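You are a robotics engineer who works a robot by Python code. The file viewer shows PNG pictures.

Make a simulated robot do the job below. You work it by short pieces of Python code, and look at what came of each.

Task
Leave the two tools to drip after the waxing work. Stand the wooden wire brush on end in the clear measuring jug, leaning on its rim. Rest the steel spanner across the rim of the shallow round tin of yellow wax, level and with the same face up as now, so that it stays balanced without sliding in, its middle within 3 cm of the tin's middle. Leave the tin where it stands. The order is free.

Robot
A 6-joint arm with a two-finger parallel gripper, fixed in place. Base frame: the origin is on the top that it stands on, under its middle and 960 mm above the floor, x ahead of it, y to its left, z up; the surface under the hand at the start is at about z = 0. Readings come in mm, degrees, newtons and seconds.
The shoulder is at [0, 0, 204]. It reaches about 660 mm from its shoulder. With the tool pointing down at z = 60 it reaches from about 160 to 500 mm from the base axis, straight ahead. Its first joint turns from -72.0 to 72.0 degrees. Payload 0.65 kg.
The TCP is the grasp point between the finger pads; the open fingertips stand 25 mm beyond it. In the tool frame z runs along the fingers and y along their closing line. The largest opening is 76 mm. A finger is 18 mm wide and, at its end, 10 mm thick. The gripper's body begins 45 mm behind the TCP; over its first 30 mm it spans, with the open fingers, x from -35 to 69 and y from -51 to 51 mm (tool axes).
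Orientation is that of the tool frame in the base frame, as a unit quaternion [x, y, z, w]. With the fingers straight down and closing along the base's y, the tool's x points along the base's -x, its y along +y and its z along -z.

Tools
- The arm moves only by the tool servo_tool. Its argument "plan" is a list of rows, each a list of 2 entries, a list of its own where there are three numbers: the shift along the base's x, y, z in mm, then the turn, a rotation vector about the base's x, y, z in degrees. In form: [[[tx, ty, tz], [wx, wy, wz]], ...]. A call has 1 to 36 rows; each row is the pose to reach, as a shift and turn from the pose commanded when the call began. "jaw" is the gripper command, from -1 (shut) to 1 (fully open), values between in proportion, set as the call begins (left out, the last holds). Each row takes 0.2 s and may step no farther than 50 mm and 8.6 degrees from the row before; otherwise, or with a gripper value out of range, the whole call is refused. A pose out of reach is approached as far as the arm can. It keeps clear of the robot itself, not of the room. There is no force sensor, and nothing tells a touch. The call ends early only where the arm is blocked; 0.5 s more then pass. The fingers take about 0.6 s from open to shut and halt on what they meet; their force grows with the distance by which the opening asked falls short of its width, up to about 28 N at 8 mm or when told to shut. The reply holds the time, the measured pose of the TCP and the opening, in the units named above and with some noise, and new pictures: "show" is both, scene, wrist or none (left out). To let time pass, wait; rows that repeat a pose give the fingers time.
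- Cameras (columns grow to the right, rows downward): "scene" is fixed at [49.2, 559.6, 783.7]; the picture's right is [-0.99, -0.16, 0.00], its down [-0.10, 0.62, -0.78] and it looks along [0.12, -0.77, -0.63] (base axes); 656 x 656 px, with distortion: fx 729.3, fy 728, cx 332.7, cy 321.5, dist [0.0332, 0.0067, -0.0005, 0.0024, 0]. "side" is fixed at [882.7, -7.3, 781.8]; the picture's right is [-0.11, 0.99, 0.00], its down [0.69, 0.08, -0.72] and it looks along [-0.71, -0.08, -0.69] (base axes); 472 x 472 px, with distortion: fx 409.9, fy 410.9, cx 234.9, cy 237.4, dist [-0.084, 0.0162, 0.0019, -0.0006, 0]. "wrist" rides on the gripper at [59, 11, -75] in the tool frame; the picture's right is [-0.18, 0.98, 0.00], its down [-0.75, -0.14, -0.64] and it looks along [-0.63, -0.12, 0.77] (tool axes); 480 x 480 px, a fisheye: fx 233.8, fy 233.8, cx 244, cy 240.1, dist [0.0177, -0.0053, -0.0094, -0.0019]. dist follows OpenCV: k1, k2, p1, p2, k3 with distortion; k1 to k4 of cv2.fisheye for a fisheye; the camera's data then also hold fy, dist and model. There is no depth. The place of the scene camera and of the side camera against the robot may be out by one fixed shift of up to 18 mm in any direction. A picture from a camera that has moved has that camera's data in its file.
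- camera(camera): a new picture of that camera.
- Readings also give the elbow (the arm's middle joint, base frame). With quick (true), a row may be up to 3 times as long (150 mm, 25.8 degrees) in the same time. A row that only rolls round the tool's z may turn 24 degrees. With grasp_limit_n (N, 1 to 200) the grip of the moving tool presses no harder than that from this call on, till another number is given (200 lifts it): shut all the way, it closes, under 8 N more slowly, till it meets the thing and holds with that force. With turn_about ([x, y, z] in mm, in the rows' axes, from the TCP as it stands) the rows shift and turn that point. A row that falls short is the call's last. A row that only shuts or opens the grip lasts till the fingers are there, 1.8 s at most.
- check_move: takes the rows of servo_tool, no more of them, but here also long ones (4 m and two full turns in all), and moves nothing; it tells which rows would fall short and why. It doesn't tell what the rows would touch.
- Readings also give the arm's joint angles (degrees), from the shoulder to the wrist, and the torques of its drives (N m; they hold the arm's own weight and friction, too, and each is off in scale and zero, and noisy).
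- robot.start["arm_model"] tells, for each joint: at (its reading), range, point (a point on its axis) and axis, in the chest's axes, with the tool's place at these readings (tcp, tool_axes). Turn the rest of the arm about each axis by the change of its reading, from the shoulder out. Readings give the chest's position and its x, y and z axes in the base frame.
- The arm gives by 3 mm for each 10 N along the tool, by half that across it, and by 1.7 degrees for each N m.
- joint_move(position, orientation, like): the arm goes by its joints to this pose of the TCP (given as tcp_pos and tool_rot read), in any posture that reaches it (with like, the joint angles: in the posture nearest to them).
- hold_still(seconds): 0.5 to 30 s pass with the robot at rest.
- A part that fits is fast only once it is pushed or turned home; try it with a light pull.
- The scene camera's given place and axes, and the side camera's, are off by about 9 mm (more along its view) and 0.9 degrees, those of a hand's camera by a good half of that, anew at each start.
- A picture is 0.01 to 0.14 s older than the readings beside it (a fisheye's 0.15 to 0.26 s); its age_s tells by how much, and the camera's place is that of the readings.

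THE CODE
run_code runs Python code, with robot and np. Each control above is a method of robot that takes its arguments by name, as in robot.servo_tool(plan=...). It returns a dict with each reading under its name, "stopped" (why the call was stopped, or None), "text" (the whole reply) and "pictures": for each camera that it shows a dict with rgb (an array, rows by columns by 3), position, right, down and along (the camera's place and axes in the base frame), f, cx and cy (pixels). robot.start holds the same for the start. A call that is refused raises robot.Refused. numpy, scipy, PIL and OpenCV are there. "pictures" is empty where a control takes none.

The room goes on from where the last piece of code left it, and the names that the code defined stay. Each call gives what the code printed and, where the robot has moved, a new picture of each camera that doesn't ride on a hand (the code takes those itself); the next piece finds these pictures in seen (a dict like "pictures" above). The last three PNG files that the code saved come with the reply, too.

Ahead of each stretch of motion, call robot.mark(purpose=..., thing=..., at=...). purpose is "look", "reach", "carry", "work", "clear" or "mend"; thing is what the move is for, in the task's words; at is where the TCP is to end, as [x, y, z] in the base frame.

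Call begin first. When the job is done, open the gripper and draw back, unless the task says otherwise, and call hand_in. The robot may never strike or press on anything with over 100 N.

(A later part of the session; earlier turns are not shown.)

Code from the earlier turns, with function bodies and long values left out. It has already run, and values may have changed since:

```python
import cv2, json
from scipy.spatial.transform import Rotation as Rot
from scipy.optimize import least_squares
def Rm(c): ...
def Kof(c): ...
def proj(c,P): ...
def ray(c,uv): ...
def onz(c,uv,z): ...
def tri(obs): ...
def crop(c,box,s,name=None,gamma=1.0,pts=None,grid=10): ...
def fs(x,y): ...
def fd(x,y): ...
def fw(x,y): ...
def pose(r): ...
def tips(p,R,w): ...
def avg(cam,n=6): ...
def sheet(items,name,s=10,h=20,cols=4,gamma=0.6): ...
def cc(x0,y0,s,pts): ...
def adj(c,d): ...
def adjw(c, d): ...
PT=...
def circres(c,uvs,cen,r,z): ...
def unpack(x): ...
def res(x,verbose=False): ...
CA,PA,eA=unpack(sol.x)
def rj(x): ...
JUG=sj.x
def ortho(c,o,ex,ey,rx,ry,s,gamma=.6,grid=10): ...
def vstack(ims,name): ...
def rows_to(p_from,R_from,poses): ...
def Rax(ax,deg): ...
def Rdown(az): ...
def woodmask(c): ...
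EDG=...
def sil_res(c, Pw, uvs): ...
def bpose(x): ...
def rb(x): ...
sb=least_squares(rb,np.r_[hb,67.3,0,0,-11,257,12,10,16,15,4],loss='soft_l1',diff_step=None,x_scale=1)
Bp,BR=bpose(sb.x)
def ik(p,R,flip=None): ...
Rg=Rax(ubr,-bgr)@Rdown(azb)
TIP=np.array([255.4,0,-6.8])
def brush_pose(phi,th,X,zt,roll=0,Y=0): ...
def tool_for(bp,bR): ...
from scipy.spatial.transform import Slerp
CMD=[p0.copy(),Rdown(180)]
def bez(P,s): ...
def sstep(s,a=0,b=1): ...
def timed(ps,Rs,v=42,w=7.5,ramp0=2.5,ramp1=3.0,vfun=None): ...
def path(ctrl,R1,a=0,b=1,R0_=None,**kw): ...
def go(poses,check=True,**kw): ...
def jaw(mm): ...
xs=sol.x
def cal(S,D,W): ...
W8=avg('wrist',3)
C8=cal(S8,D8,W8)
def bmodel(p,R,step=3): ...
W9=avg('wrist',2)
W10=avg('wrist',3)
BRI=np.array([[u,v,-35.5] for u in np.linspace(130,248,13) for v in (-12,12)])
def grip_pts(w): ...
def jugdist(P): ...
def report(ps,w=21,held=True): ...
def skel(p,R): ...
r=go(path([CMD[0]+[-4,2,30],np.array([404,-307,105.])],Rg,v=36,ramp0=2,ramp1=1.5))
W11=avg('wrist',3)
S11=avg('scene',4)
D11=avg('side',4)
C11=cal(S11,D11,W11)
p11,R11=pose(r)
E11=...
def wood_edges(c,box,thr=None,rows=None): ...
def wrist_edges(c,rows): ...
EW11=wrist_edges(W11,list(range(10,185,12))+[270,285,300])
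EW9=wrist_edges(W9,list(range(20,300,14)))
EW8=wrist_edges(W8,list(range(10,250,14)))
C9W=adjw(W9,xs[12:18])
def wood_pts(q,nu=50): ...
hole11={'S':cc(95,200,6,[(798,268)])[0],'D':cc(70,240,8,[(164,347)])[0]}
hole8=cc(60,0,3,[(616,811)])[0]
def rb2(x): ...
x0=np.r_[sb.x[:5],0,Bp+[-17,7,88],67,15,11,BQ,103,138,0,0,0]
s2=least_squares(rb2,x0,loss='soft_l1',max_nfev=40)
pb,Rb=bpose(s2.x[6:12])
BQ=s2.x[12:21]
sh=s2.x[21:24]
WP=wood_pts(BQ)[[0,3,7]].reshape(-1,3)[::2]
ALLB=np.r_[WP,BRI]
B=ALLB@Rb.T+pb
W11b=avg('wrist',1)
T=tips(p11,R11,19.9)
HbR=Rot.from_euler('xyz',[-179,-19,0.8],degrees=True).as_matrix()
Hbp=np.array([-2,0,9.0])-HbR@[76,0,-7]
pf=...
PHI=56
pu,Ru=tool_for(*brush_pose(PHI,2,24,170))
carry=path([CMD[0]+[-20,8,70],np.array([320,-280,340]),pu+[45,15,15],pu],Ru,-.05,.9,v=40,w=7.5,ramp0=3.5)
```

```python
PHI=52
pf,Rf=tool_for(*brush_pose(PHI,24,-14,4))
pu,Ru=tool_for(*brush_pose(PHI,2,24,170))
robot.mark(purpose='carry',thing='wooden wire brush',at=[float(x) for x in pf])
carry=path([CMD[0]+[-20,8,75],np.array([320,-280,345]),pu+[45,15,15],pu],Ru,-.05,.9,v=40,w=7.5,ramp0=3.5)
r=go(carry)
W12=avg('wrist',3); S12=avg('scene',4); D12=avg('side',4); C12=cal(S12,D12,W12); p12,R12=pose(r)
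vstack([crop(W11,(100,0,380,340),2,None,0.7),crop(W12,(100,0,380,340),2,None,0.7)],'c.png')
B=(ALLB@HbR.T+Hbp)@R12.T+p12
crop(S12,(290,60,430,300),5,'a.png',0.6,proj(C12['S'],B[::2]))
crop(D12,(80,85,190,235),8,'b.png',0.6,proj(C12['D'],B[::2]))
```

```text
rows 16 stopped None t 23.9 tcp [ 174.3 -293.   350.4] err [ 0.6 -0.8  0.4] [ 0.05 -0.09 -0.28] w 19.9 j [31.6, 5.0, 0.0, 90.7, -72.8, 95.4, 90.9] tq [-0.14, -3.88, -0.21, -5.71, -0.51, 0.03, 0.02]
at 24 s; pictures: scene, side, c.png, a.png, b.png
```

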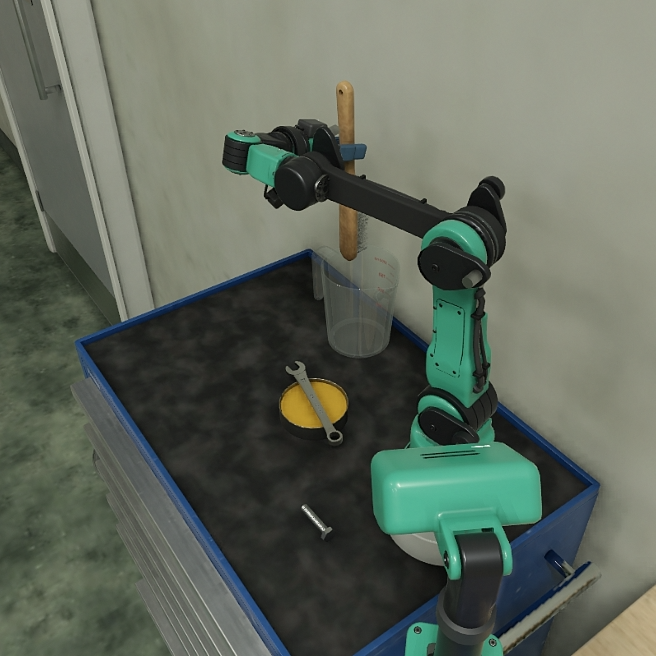

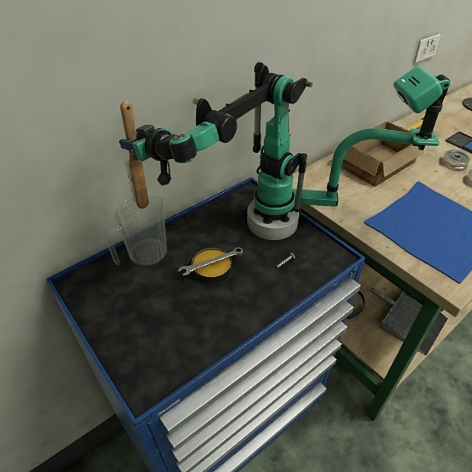

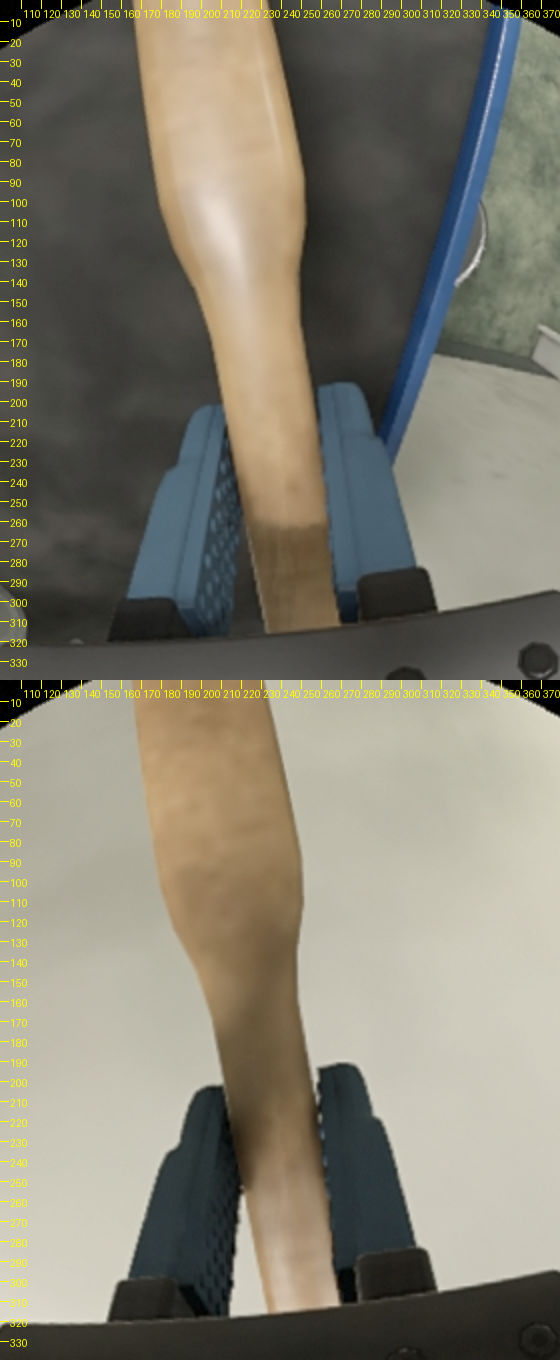

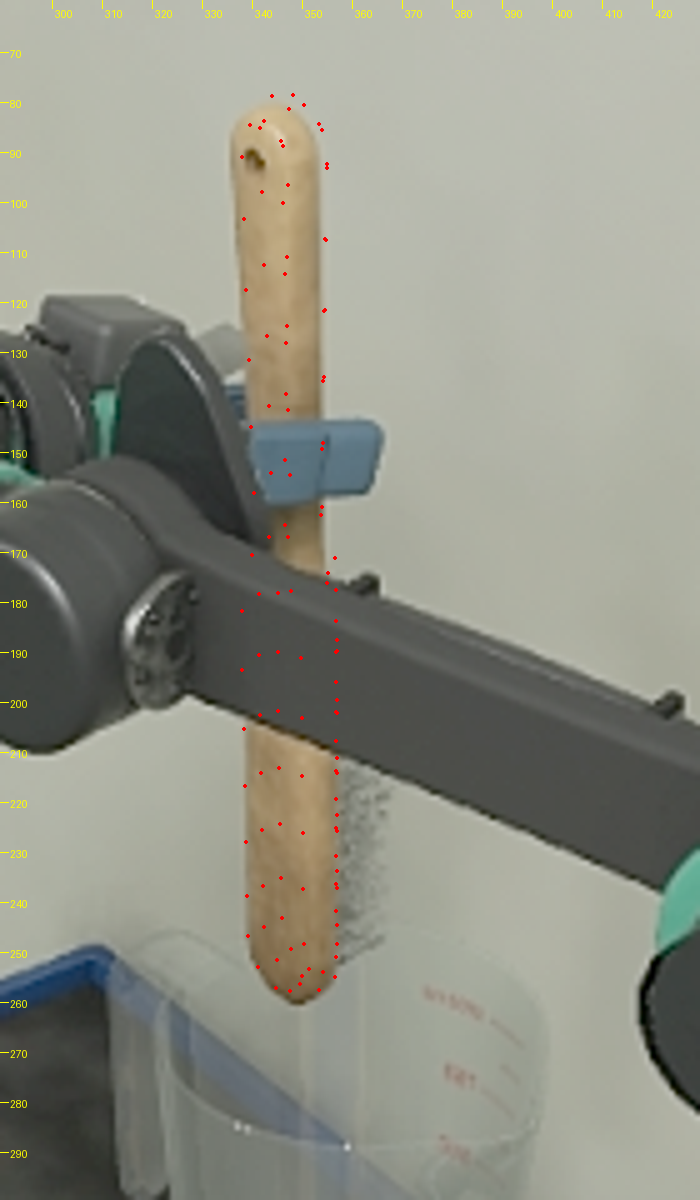

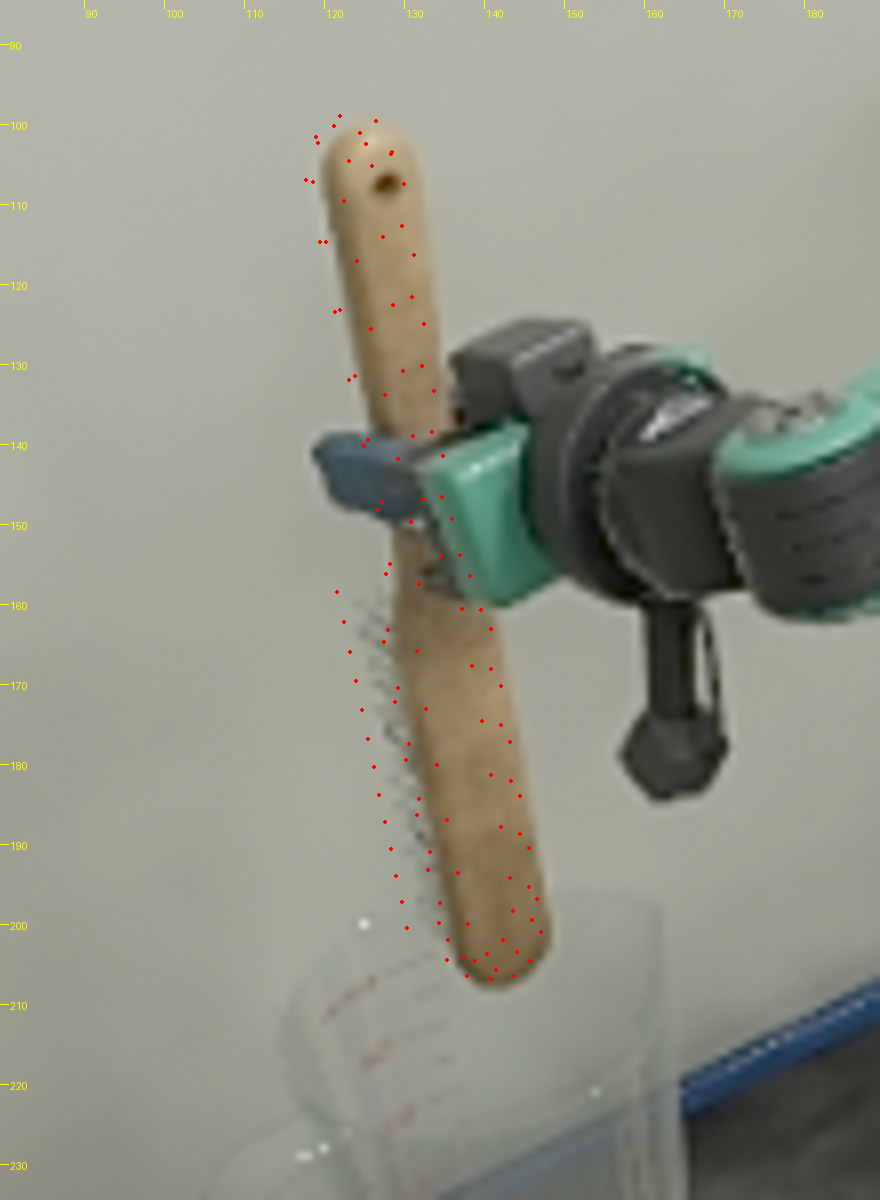

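```python
E12={'S':cc(290,60,5,[(230,150),(242,117),(272,103),(305,118),(319,160),(321,280),(322,400),(236,250),(243,340),(324,540),(246,740),(246,830),(248,920),(263,978),(297,1004),(328,985),(338,920),(337,800)]),
'D':cc(80,85,8,[(323,170),(335,135),(370,124),(405,135),(421,180),(434,280),(444,370),(335,250),(355,350),(367,415),(393,560),(397,660),(418,780),(440,900),(460,968),(497,990),(535,970),(550,925),(535,820),(515,710),(498,620)])}
hole12={'S':cc(290,60,5,[(254,160)])[0],'D':cc(80,85,8,[(387,184)])[0]}
M_=wood_pts(BQ)
bp0=Hbp@R12.T+p12; bR0=R12@HbR
def rb3(x):
    R=bR0@Rot.from_rotvec(np.radians(x[3:6])).as_matrix(); p=bp0+x[:3]; B=M_@R.T+p
    return np.concatenate([sil_res(C12[k],B,v)/.5 for k,v in E12.items()]+[(proj(C12[k],p)[0]-uv)/.4 for k,uv in hole12.items()]+[[x[3]/5]])
s3=least_squares(rb3,np.zeros(6),loss='soft_l1',diff_step=None); print(s3.x.round(2),s3.cost,np.sqrt(np.diag(np.linalg.inv(s3.jac.T@s3.jac))).round(1)); print(s3.fun.round(1))
bR=bR0@Rot.from_rotvec(np.radians(s3.x[3:6])).as_matrix(); bp=bp0+s3.x[:3]
print('tip',bp+bR@TIP,'pred',bp0+bR0@TIP)
HbR2=R12.T@bR; Hbp2=R12.T@(bp-p12); print(Rot.from_matrix(HbR2).as_euler('xyz',degrees=True),Hbp2+HbR2@[76,0,-7])
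T=tips(p12,R12,19.9)
BR2=np.array([[u,v,-35.5] for u in np.linspace(130,248,13) for v in (-10,10)])
crop(S12,(320,120,390,270),8,'a.png',0.8,proj(C12['S'],np.r_[T,BR2@bR.T+bp]))
crop(D12,(105,125,165,215),12,'b.png',0.8,proj(C12['D'],np.r_[T,BR2@bR.T+bp]))
```

```text
[ 1.89  3.71 -0.9   5.99  0.9  -0.16] 12.480146034574647 [0.3 0.5 0.4 2.1 0.1 0.2]
[ 0.7 -0.2 -0.2 -0.3 -0.7 -0.   0.5 -0.  -1.2  1.3 -1.5 -0.3  0.1  0.2
  0.4 -1.6 -0.4 -0.2 -1.1 -0.3 -1.1  0.1 -1.1 -1.1 -1.5 -0.6 -0.5 -0.2
  0.  -1.3 -1.  -0.9 -0.5  0.8  0.6 -0.6 -0.4 -1.1 -1.7  0.3  1.9 -0.6
  0.2  1.2]
tip [ 164.56148411 -304.220192    169.72849578] pred [ 165.28393279 -304.91776383  170.35750339]
[-173.04969813  -19.9045382     0.90809726] [-0.40481244 -1.31436741  6.39978857]
at 24 s; pictures: a.png, b.png
```

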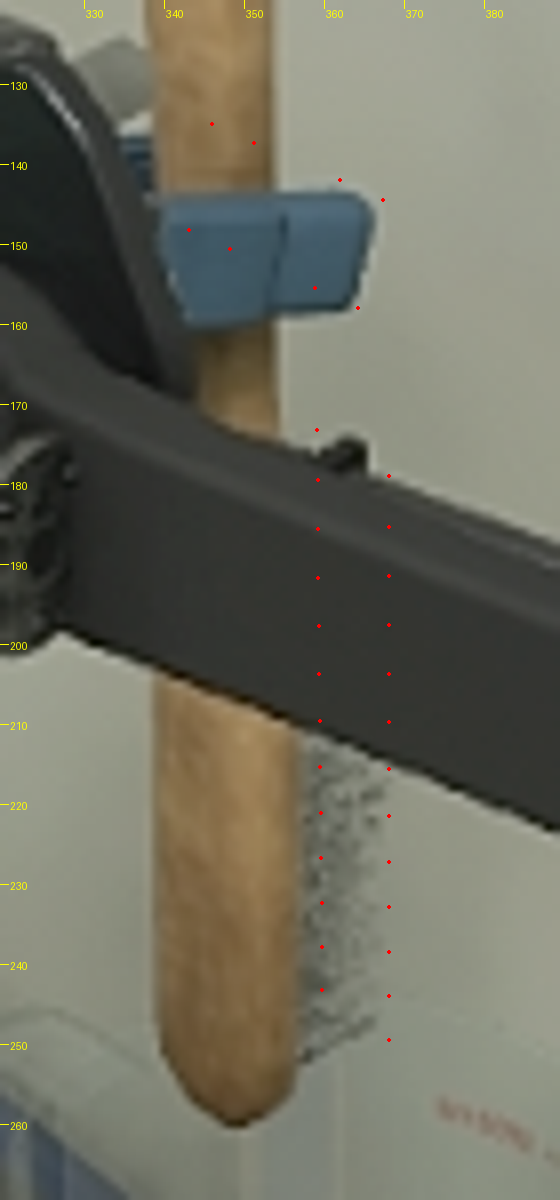

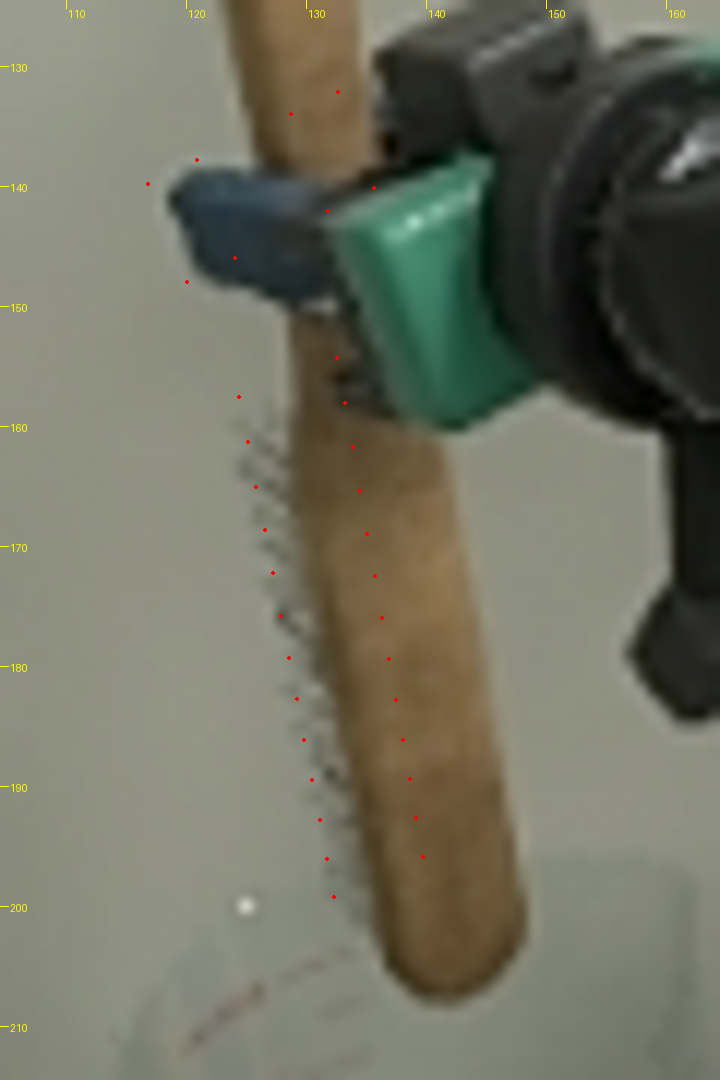

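```python
HbR=Rot.from_euler('xyz',[-177.3,-19.9,0.9],degrees=True).as_matrix()
Hbp=(Hbp2+HbR2@[130,0,-6.6])-HbR@[130,0,-6.6]
dP=np.array([np.cos(np.radians(PHI)),np.sin(np.radians(PHI)),0])
def bpath(p1,R1,a=0,b=1,**kw):
    # tip goes straight, tool turns smoothly
    tt=Hbp+HbR@TIP; s=np.linspace(0,1,201)
    Rs=Slerp([0,1],Rot.from_matrix([CMD[1],R1]))(np.clip((s-a)/(b-a),0,1)).as_matrix()
    t0=CMD[0]+CMD[1]@tt; t1=p1+R1@tt
    ps=t0+s[:,None]*(t1-t0)-Rs@tt
    return timed(ps,Rs,**kw)
pm,Rmm=tool_for(*brush_pose(PHI,21.5,-13,13))
down=bpath(pm,Rmm,v=26,w=4,ramp0=2,ramp1=3.5)
report(down)
pf,Rf=tool_for(*brush_pose(PHI,24,-14,3.5)); report([(pf,Rf)]); report([(pf,Rf)],w=44,held=False)
print(robot.check_move(plan=rows_to(*CMD,down+[(pf,Rf),(pf+dP*55+[0,0,15],Rf)]))['text'])
IN={'S':cc(290,220,8,[(352,940),(400,860),(480,828),(560,818),(660,835),(730,890),(745,950)]),'D':cc(90,180,10,[(450,715),(490,655),(560,625),(640,620),(715,660)]),'W':cc(0,60,9,[(603,400),(625,290),(690,215),(770,190),(880,380),(845,500),(760,545)])}
si=least_squares(lambda x:np.concatenate([circres(CA[k],v,JUG[:2],x[0],x[1]) for k,v in IN.items()]),[42,3],loss='soft_l1'); print(si.x,si.fun.round(1))
```

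```text
[ 174. -292.  344.] [31.3, 4.7, 88.7, 93.4, -73.6, 95.4, 90.7] brush zmin 164 jug 35.2 wall 76 | hand z 289 jug 160 wall 93
[ 176. -290.  327.] [30.6, 5.6, 94.5, 100.0, -75.6, 96.0, 90.6] brush zmin 147 jug 30.2 wall 72 | hand z 269 jug 142 wall 95
[ 178. -288.  303.] [29.8, 7.8, 101.0, 108.9, -78.2, 96.7, 90.3] brush zmin 125 jug 29.5 wall 68 | hand z 242 jug 119 wall 98
[ 180. -286.  280.] [29.0, 11.5, 106.3, 117.8, -80.8, 97.3, 89.9] brush zmin 103 jug 29.6 wall 63 | hand z 215 jug 97 wall 101
[ 182. -284.  256.] [28.3, 16.5, 110.3, 126.9, -83.4, 97.8, 89.5] brush zmin 82 jug 27.4 wall 59 | hand z 188 jug 80 wall 104
[ 183. -282.  233.] [27.7, 22.8, 113.0, 135.8, -85.9, 98.2, 89.1] brush zmin 61 jug 22.5 wall 54 | hand z 161 jug 68 wall 107
[ 185. -280.  210.] [27.2, 30.0, 114.2, 144.2, -88.4, 98.5, 88.6] brush zmin 41 jug 17.6 wall 50 | hand z 135 jug 56 wall 110
[ 186. -278.  193.] [26.9, 35.8, 114.2, 150.1, -90.2, 98.7, 88.2] brush zmin 26 jug 13.9 wall 47 | hand z 116 jug 39 wall 112
[ 187. -278.  183.] [26.7, 39.5, 113.9, 153.4, -91.2, 98.8, 87.9] brush zmin 17 jug 10.6 wall 45 | hand z 104 jug 29 wall 112
[ 187. -277.  179.] [26.7, 40.7, 113.7, 154.4, -91.6, 98.8, 87.9] brush zmin 14 jug 9.4 wall 45 | hand z 100 jug 26 wall 113
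[ 191. -272.  167.] [25.6, 46.6, 112.1, 158.7, -94.1, 99.8, 87.3] brush zmin 4 jug 0.1 wall 44 | hand z 83 jug 14 wall 118
[ 191. -272.  167.] [25.6, 46.6, 112.1, 158.7, -94.1, 99.8, 87.3]  | hand z 83 jug 14 wall 117
every row is in reach
[40.55030944 -0.30736915] [-0.5 -0.  -0.2  0.4  1.2  1.  -0.  -1.6 -0.6 -0.5 -0.2 -0.2 -0.2 -0.1
  0.1  0.9 -0.4  0.7 -0.4]
at 24 s; pictures: scene, side
```

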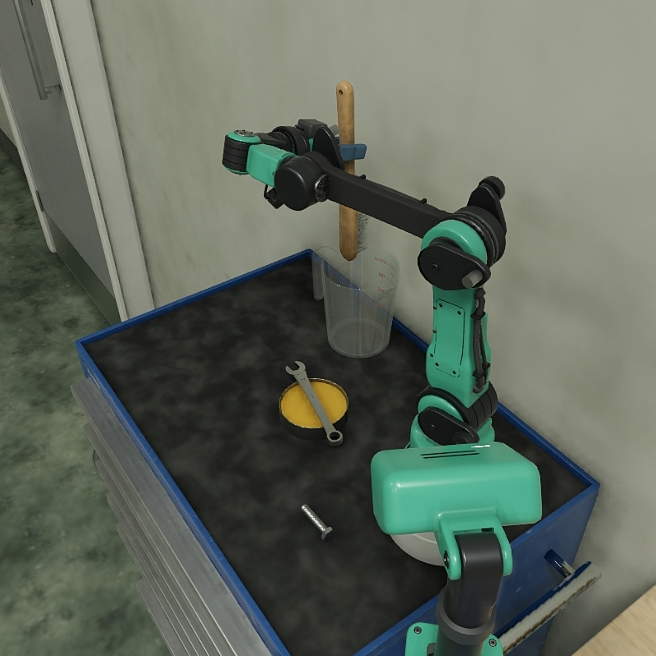

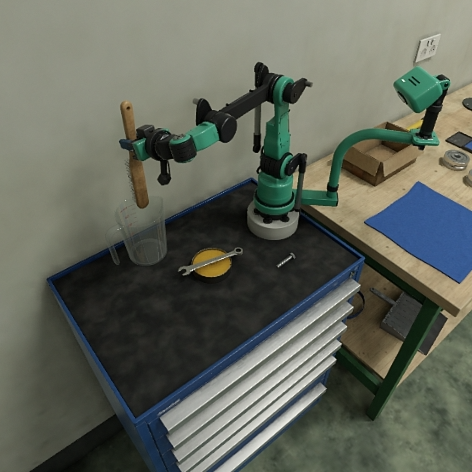

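```python
r=go(down)
W13=avg('wrist',4); S13=avg('scene',4); D13=avg('side',4); C13=cal(S13,D13,W13); p13,R13=pose(r)
B=(ALLB@HbR.T+Hbp)@R13.T+p13
th=np.linspace(0,2*np.pi,90); jr=np.c_[JUG[0]+JUG[2]*np.cos(th),JUG[1]+JUG[2]*np.sin(th),np.full(90,JUG[3])]
crop(W13,(40,0,440,340),3,'c.png',1.0,proj(C13['W'],np.r_[jr]))
crop(S13,(280,190,420,370),6,'a.png',0.7,proj(C13['S'],B[::2]))
crop(D13,(95,170,205,290),9,'b.png',0.7,proj(C13['D'],B[::2]))
```

```text
rows 10 stopped None t 26.2 tcp [ 186.6 -278.3  180.9] err [-0.2 -1.   1.5] [ 0.23 -0.06  0.06] w 19.9 j [26.8, 40.3, 0.0, 153.9, -91.4, 98.8, 87.9] tq [-0.32, -5.92, -0.18, -3.38, -0.55, 0.03, 0.05]
at 26 s; pictures: scene, side, c.png, a.png, b.png
```

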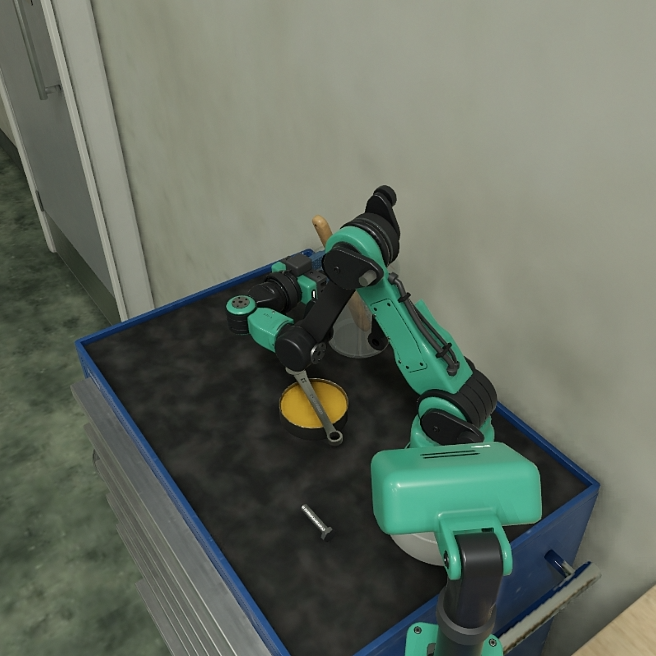

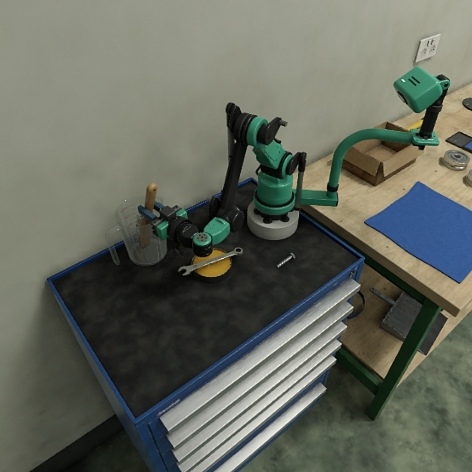

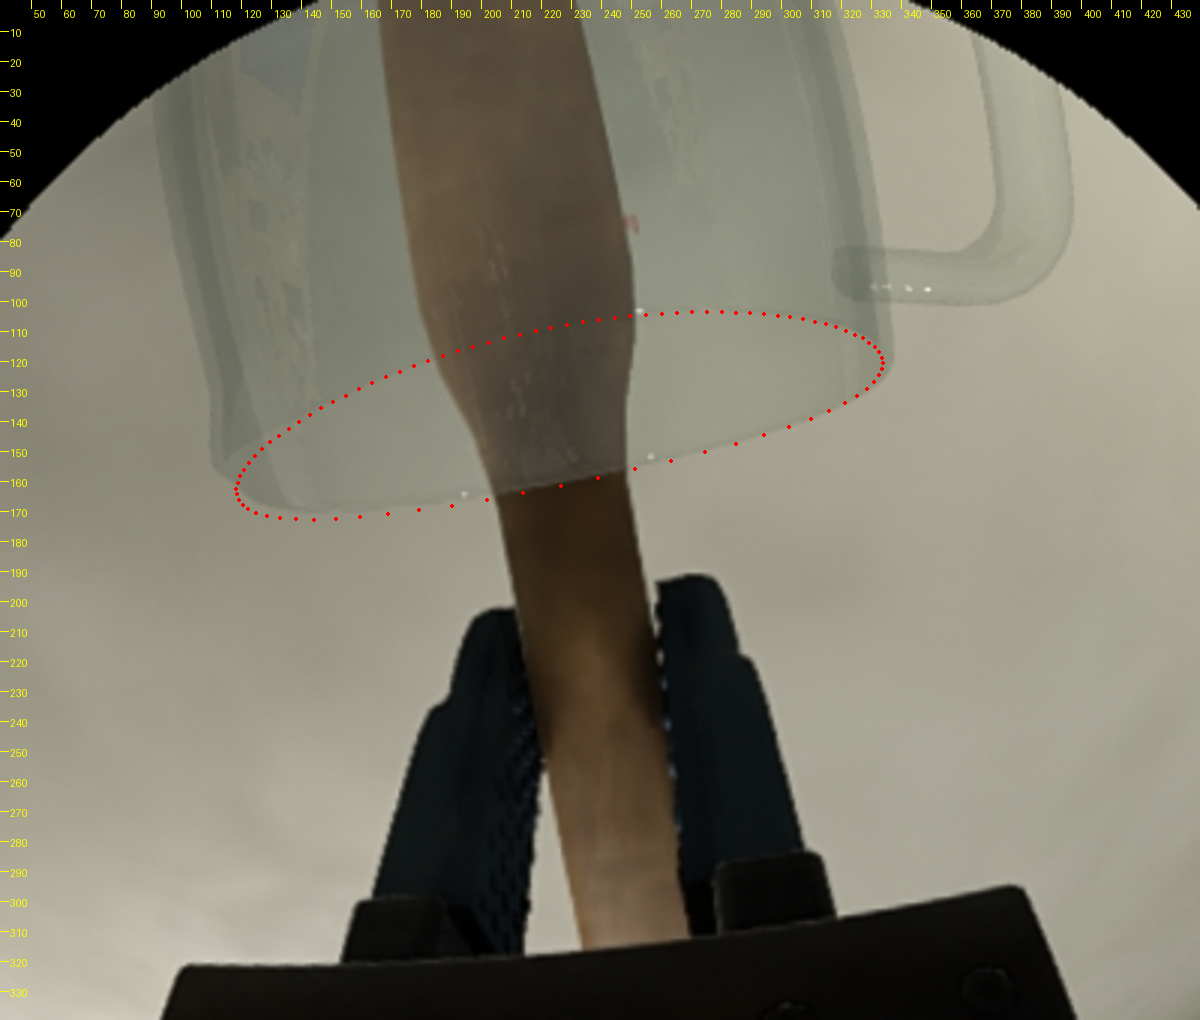

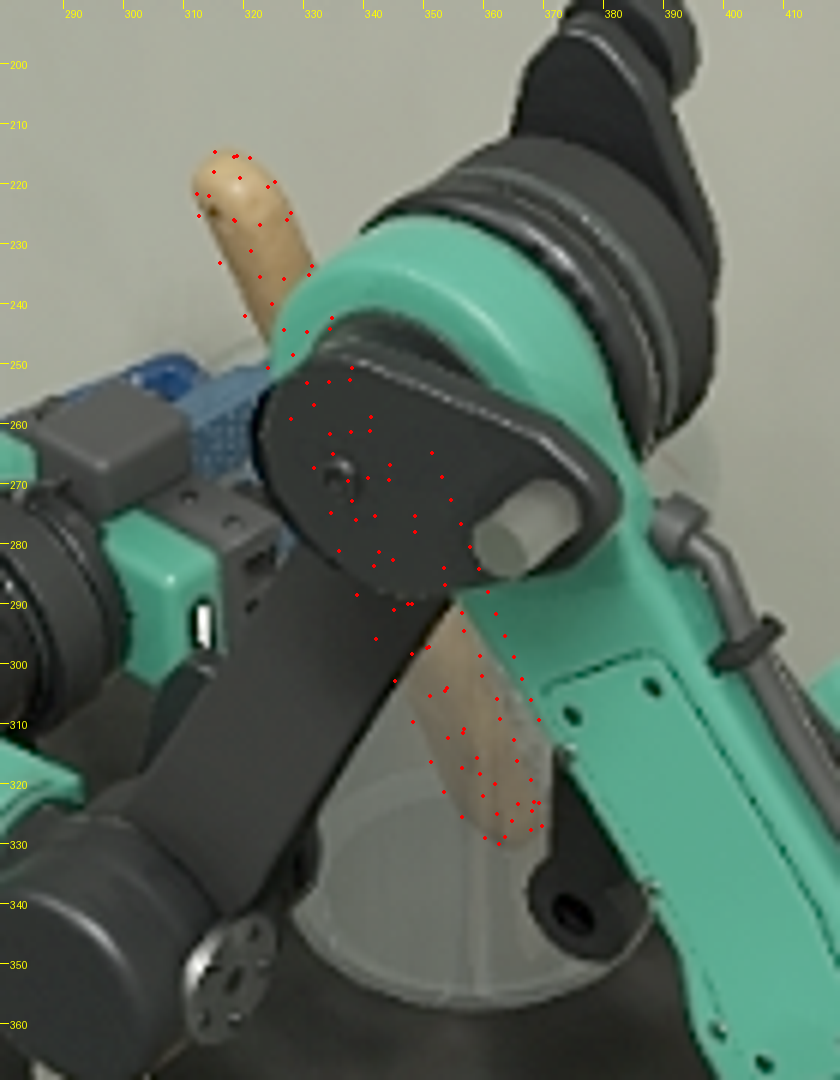

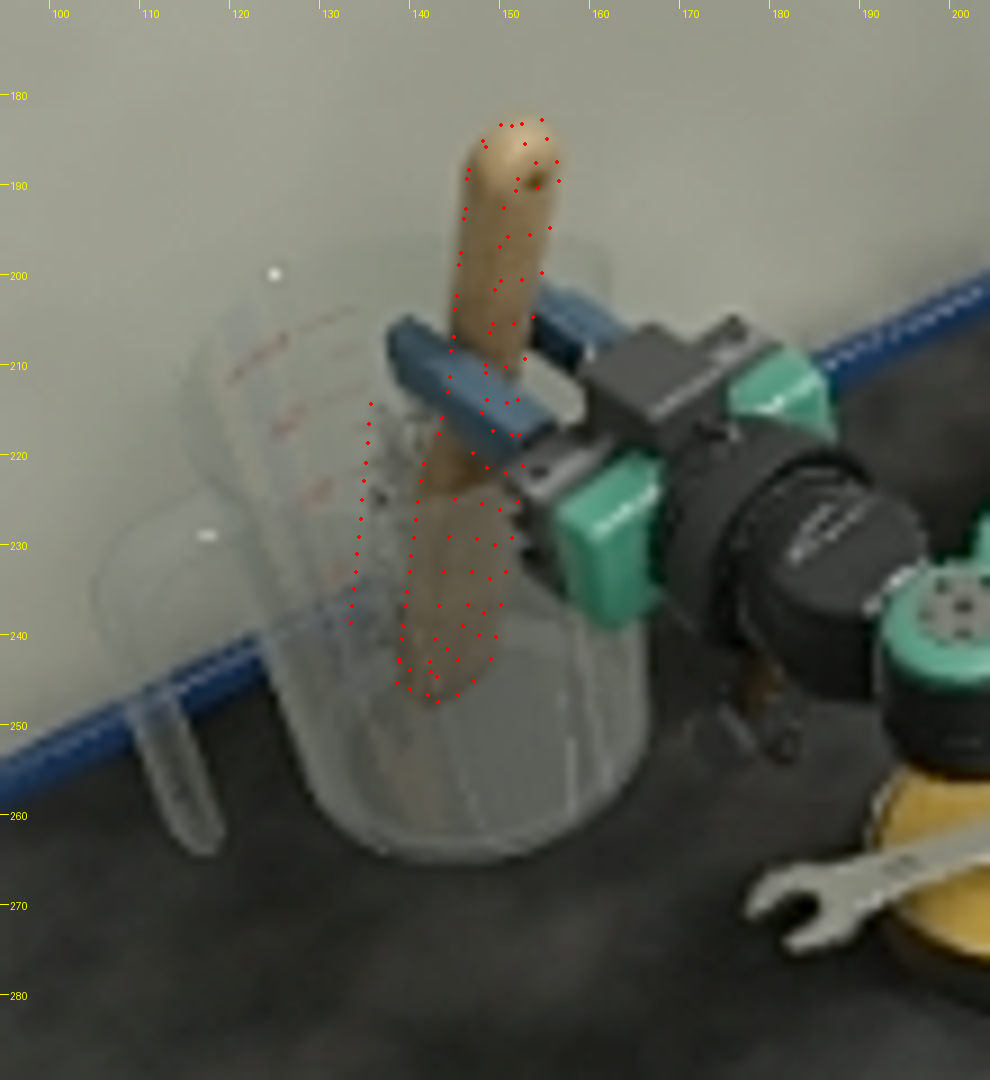

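```python
pf,Rf=tool_for(*brush_pose(PHI,23.9,-14,2.0)); report([(pf,Rf)])
r=go(bpath(pf,Rf,v=9,w=2,ramp0=1,ramp1=2.5))
W14=avg('wrist',4); S14=avg('scene',4); D14=avg('side',4); C14=cal(S14,D14,W14); p14,R14=pose(r)
B=(ALLB@HbR.T+Hbp)@R14.T+p14; print('zmin',B[:,2].min(),'jug',jugdist(B).min())
crop(W14,(40,0,440,340),3,'c.png',1.0,proj(C14['W'],np.r_[jr]))
crop(S14,(280,190,420,370),6,'a.png',0.7,proj(C14['S'],B[::2]))
crop(D14,(95,170,205,290),9,'b.png',0.7,proj(C14['D'],B[::2]))
```

```text
[ 190. -273.  165.] [25.7, 46.9, 112.0, 158.9, -94.0, 99.7, 87.3] brush zmin 2 jug 0.1 wall 44 | hand z 82 jug 12 wall 118
rows 4 stopped None t 27.5 tcp [ 191.6 -272.5  166.5] err [1.2 0.2 1.3] [-0.26  0.06 -0.14] w 19.9 j [25.7, 46.8, 0.0, 158.6, -94.4, 99.9, 87.3] tq [0.42, -5.25, -0.29, -1.78, 0.14, -0.01, 0.0]
zmin 4.039718840985103 jug -0.25465841323449134
at 27 s; pictures: scene, side, c.png, a.png, b.png
```

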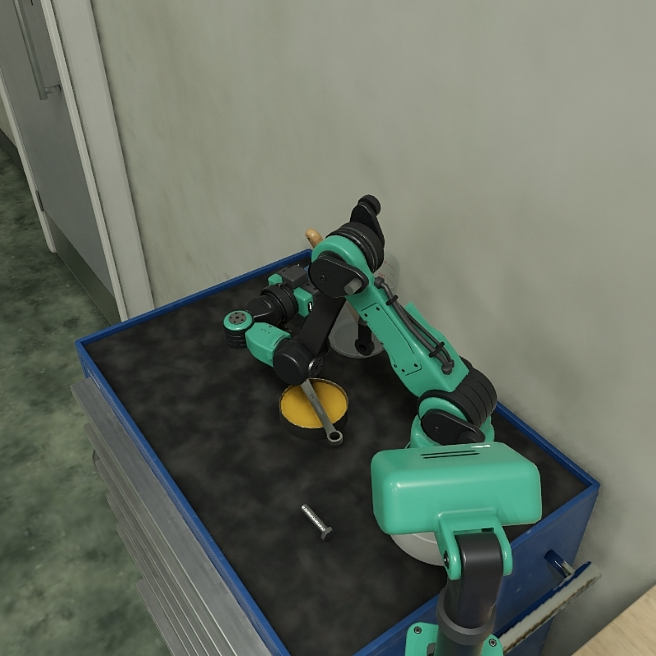

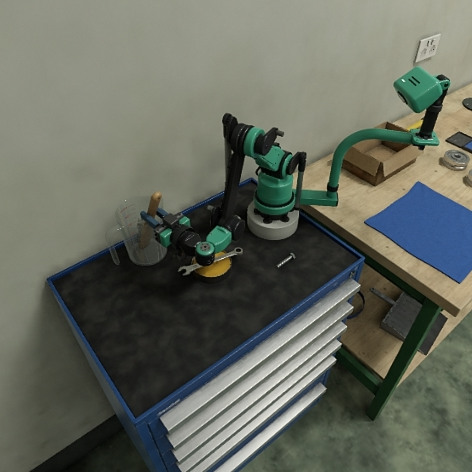

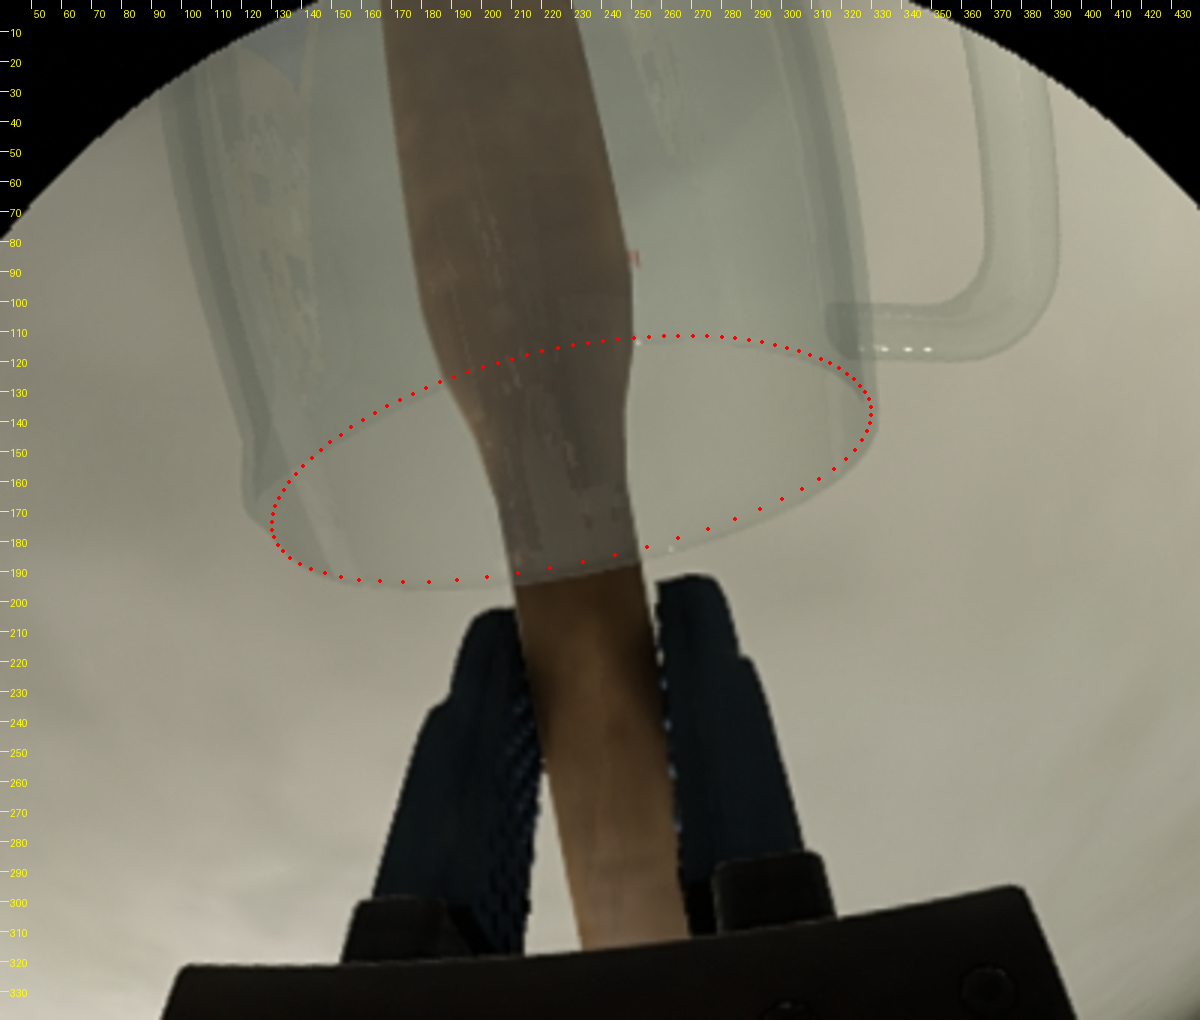

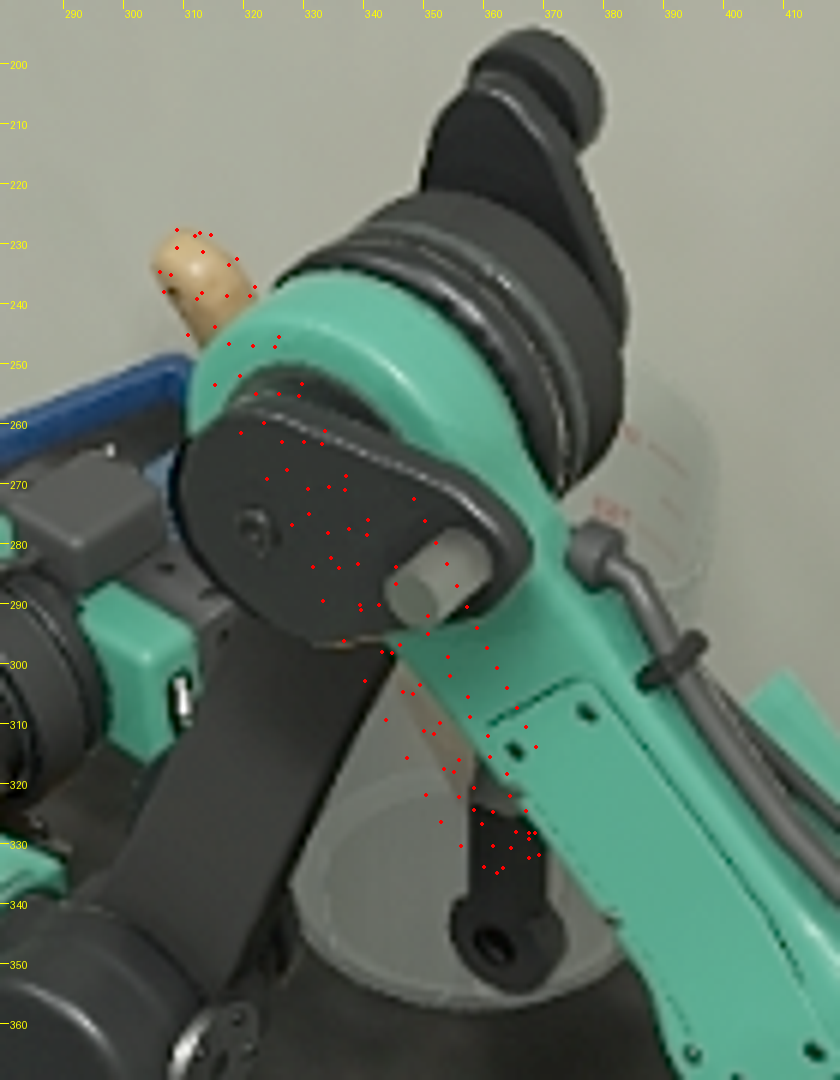

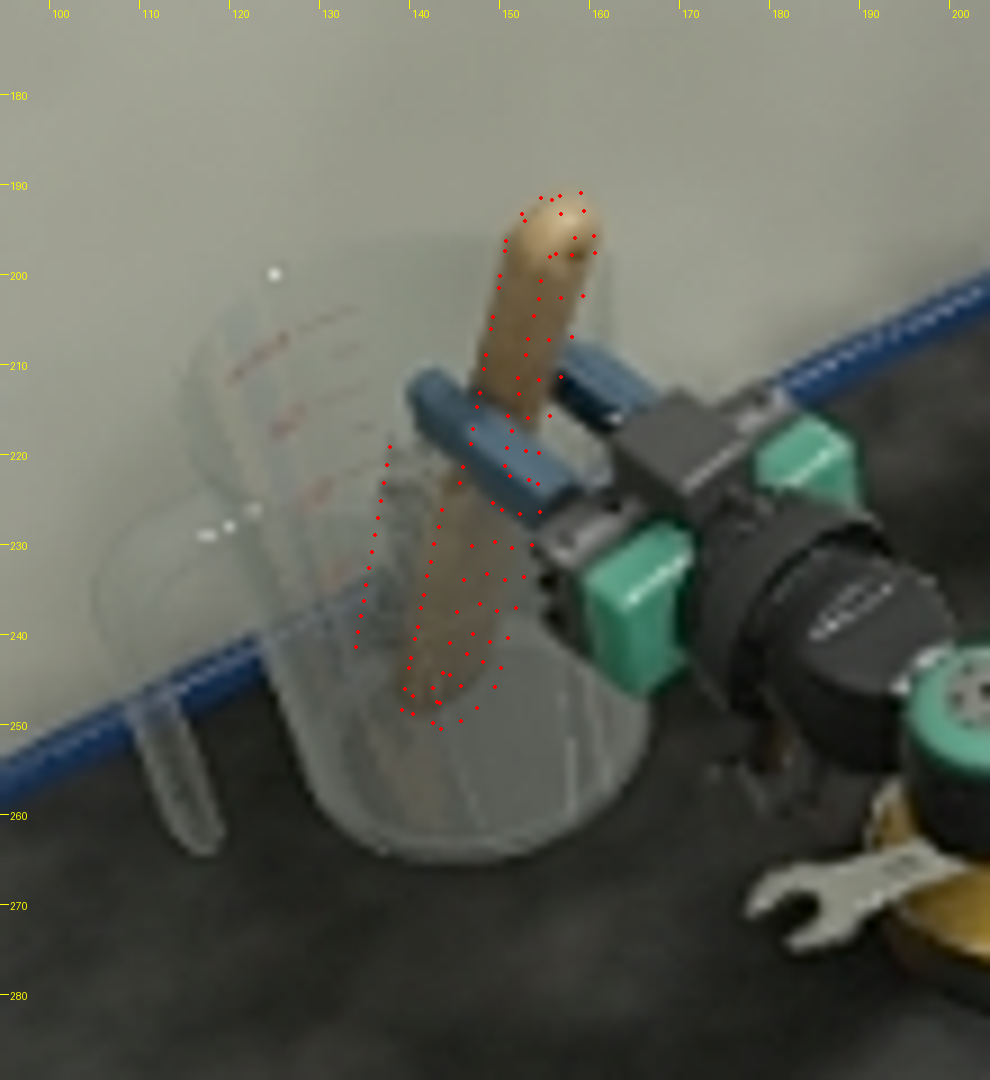

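```python
pr=pf+dP*62+np.array([0,0,55])
robot.mark(purpose='clear',thing='wooden wire brush',at=[float(x) for x in pr])
r=go([(CMD[0],CMD[1])],jaw=jaw(60))
W15=avg('wrist',4); S15=avg('scene',4); D15=avg('side',4); C15=cal(S15,D15,W15); p15,R15=pose(r)
crop(W15,(40,0,440,340),3,'c.png',1.0,proj(C15['W'],np.r_[jr]))
crop(S15,(280,190,420,370),6,'a.png',0.7,proj(C15['S'],B[::2]))
crop(D15,(95,170,205,290),9,'b.png',0.7,proj(C15['D'],B[::2]))
```

```text
rows 1 stopped None t 28.2 tcp [ 191.2 -273.3  165.5] err [ 0.8 -0.6  0.3] [0.07 0.14 0.03] w 60.0 j [25.7, 46.8, 0.0, 158.7, -94.1, 99.8, 87.1] tq [-0.08, -5.83, -0.24, -2.85, -0.38, -0.01, -0.02]
at 28 s; pictures: scene, side, c.png, a.png, b.png
```

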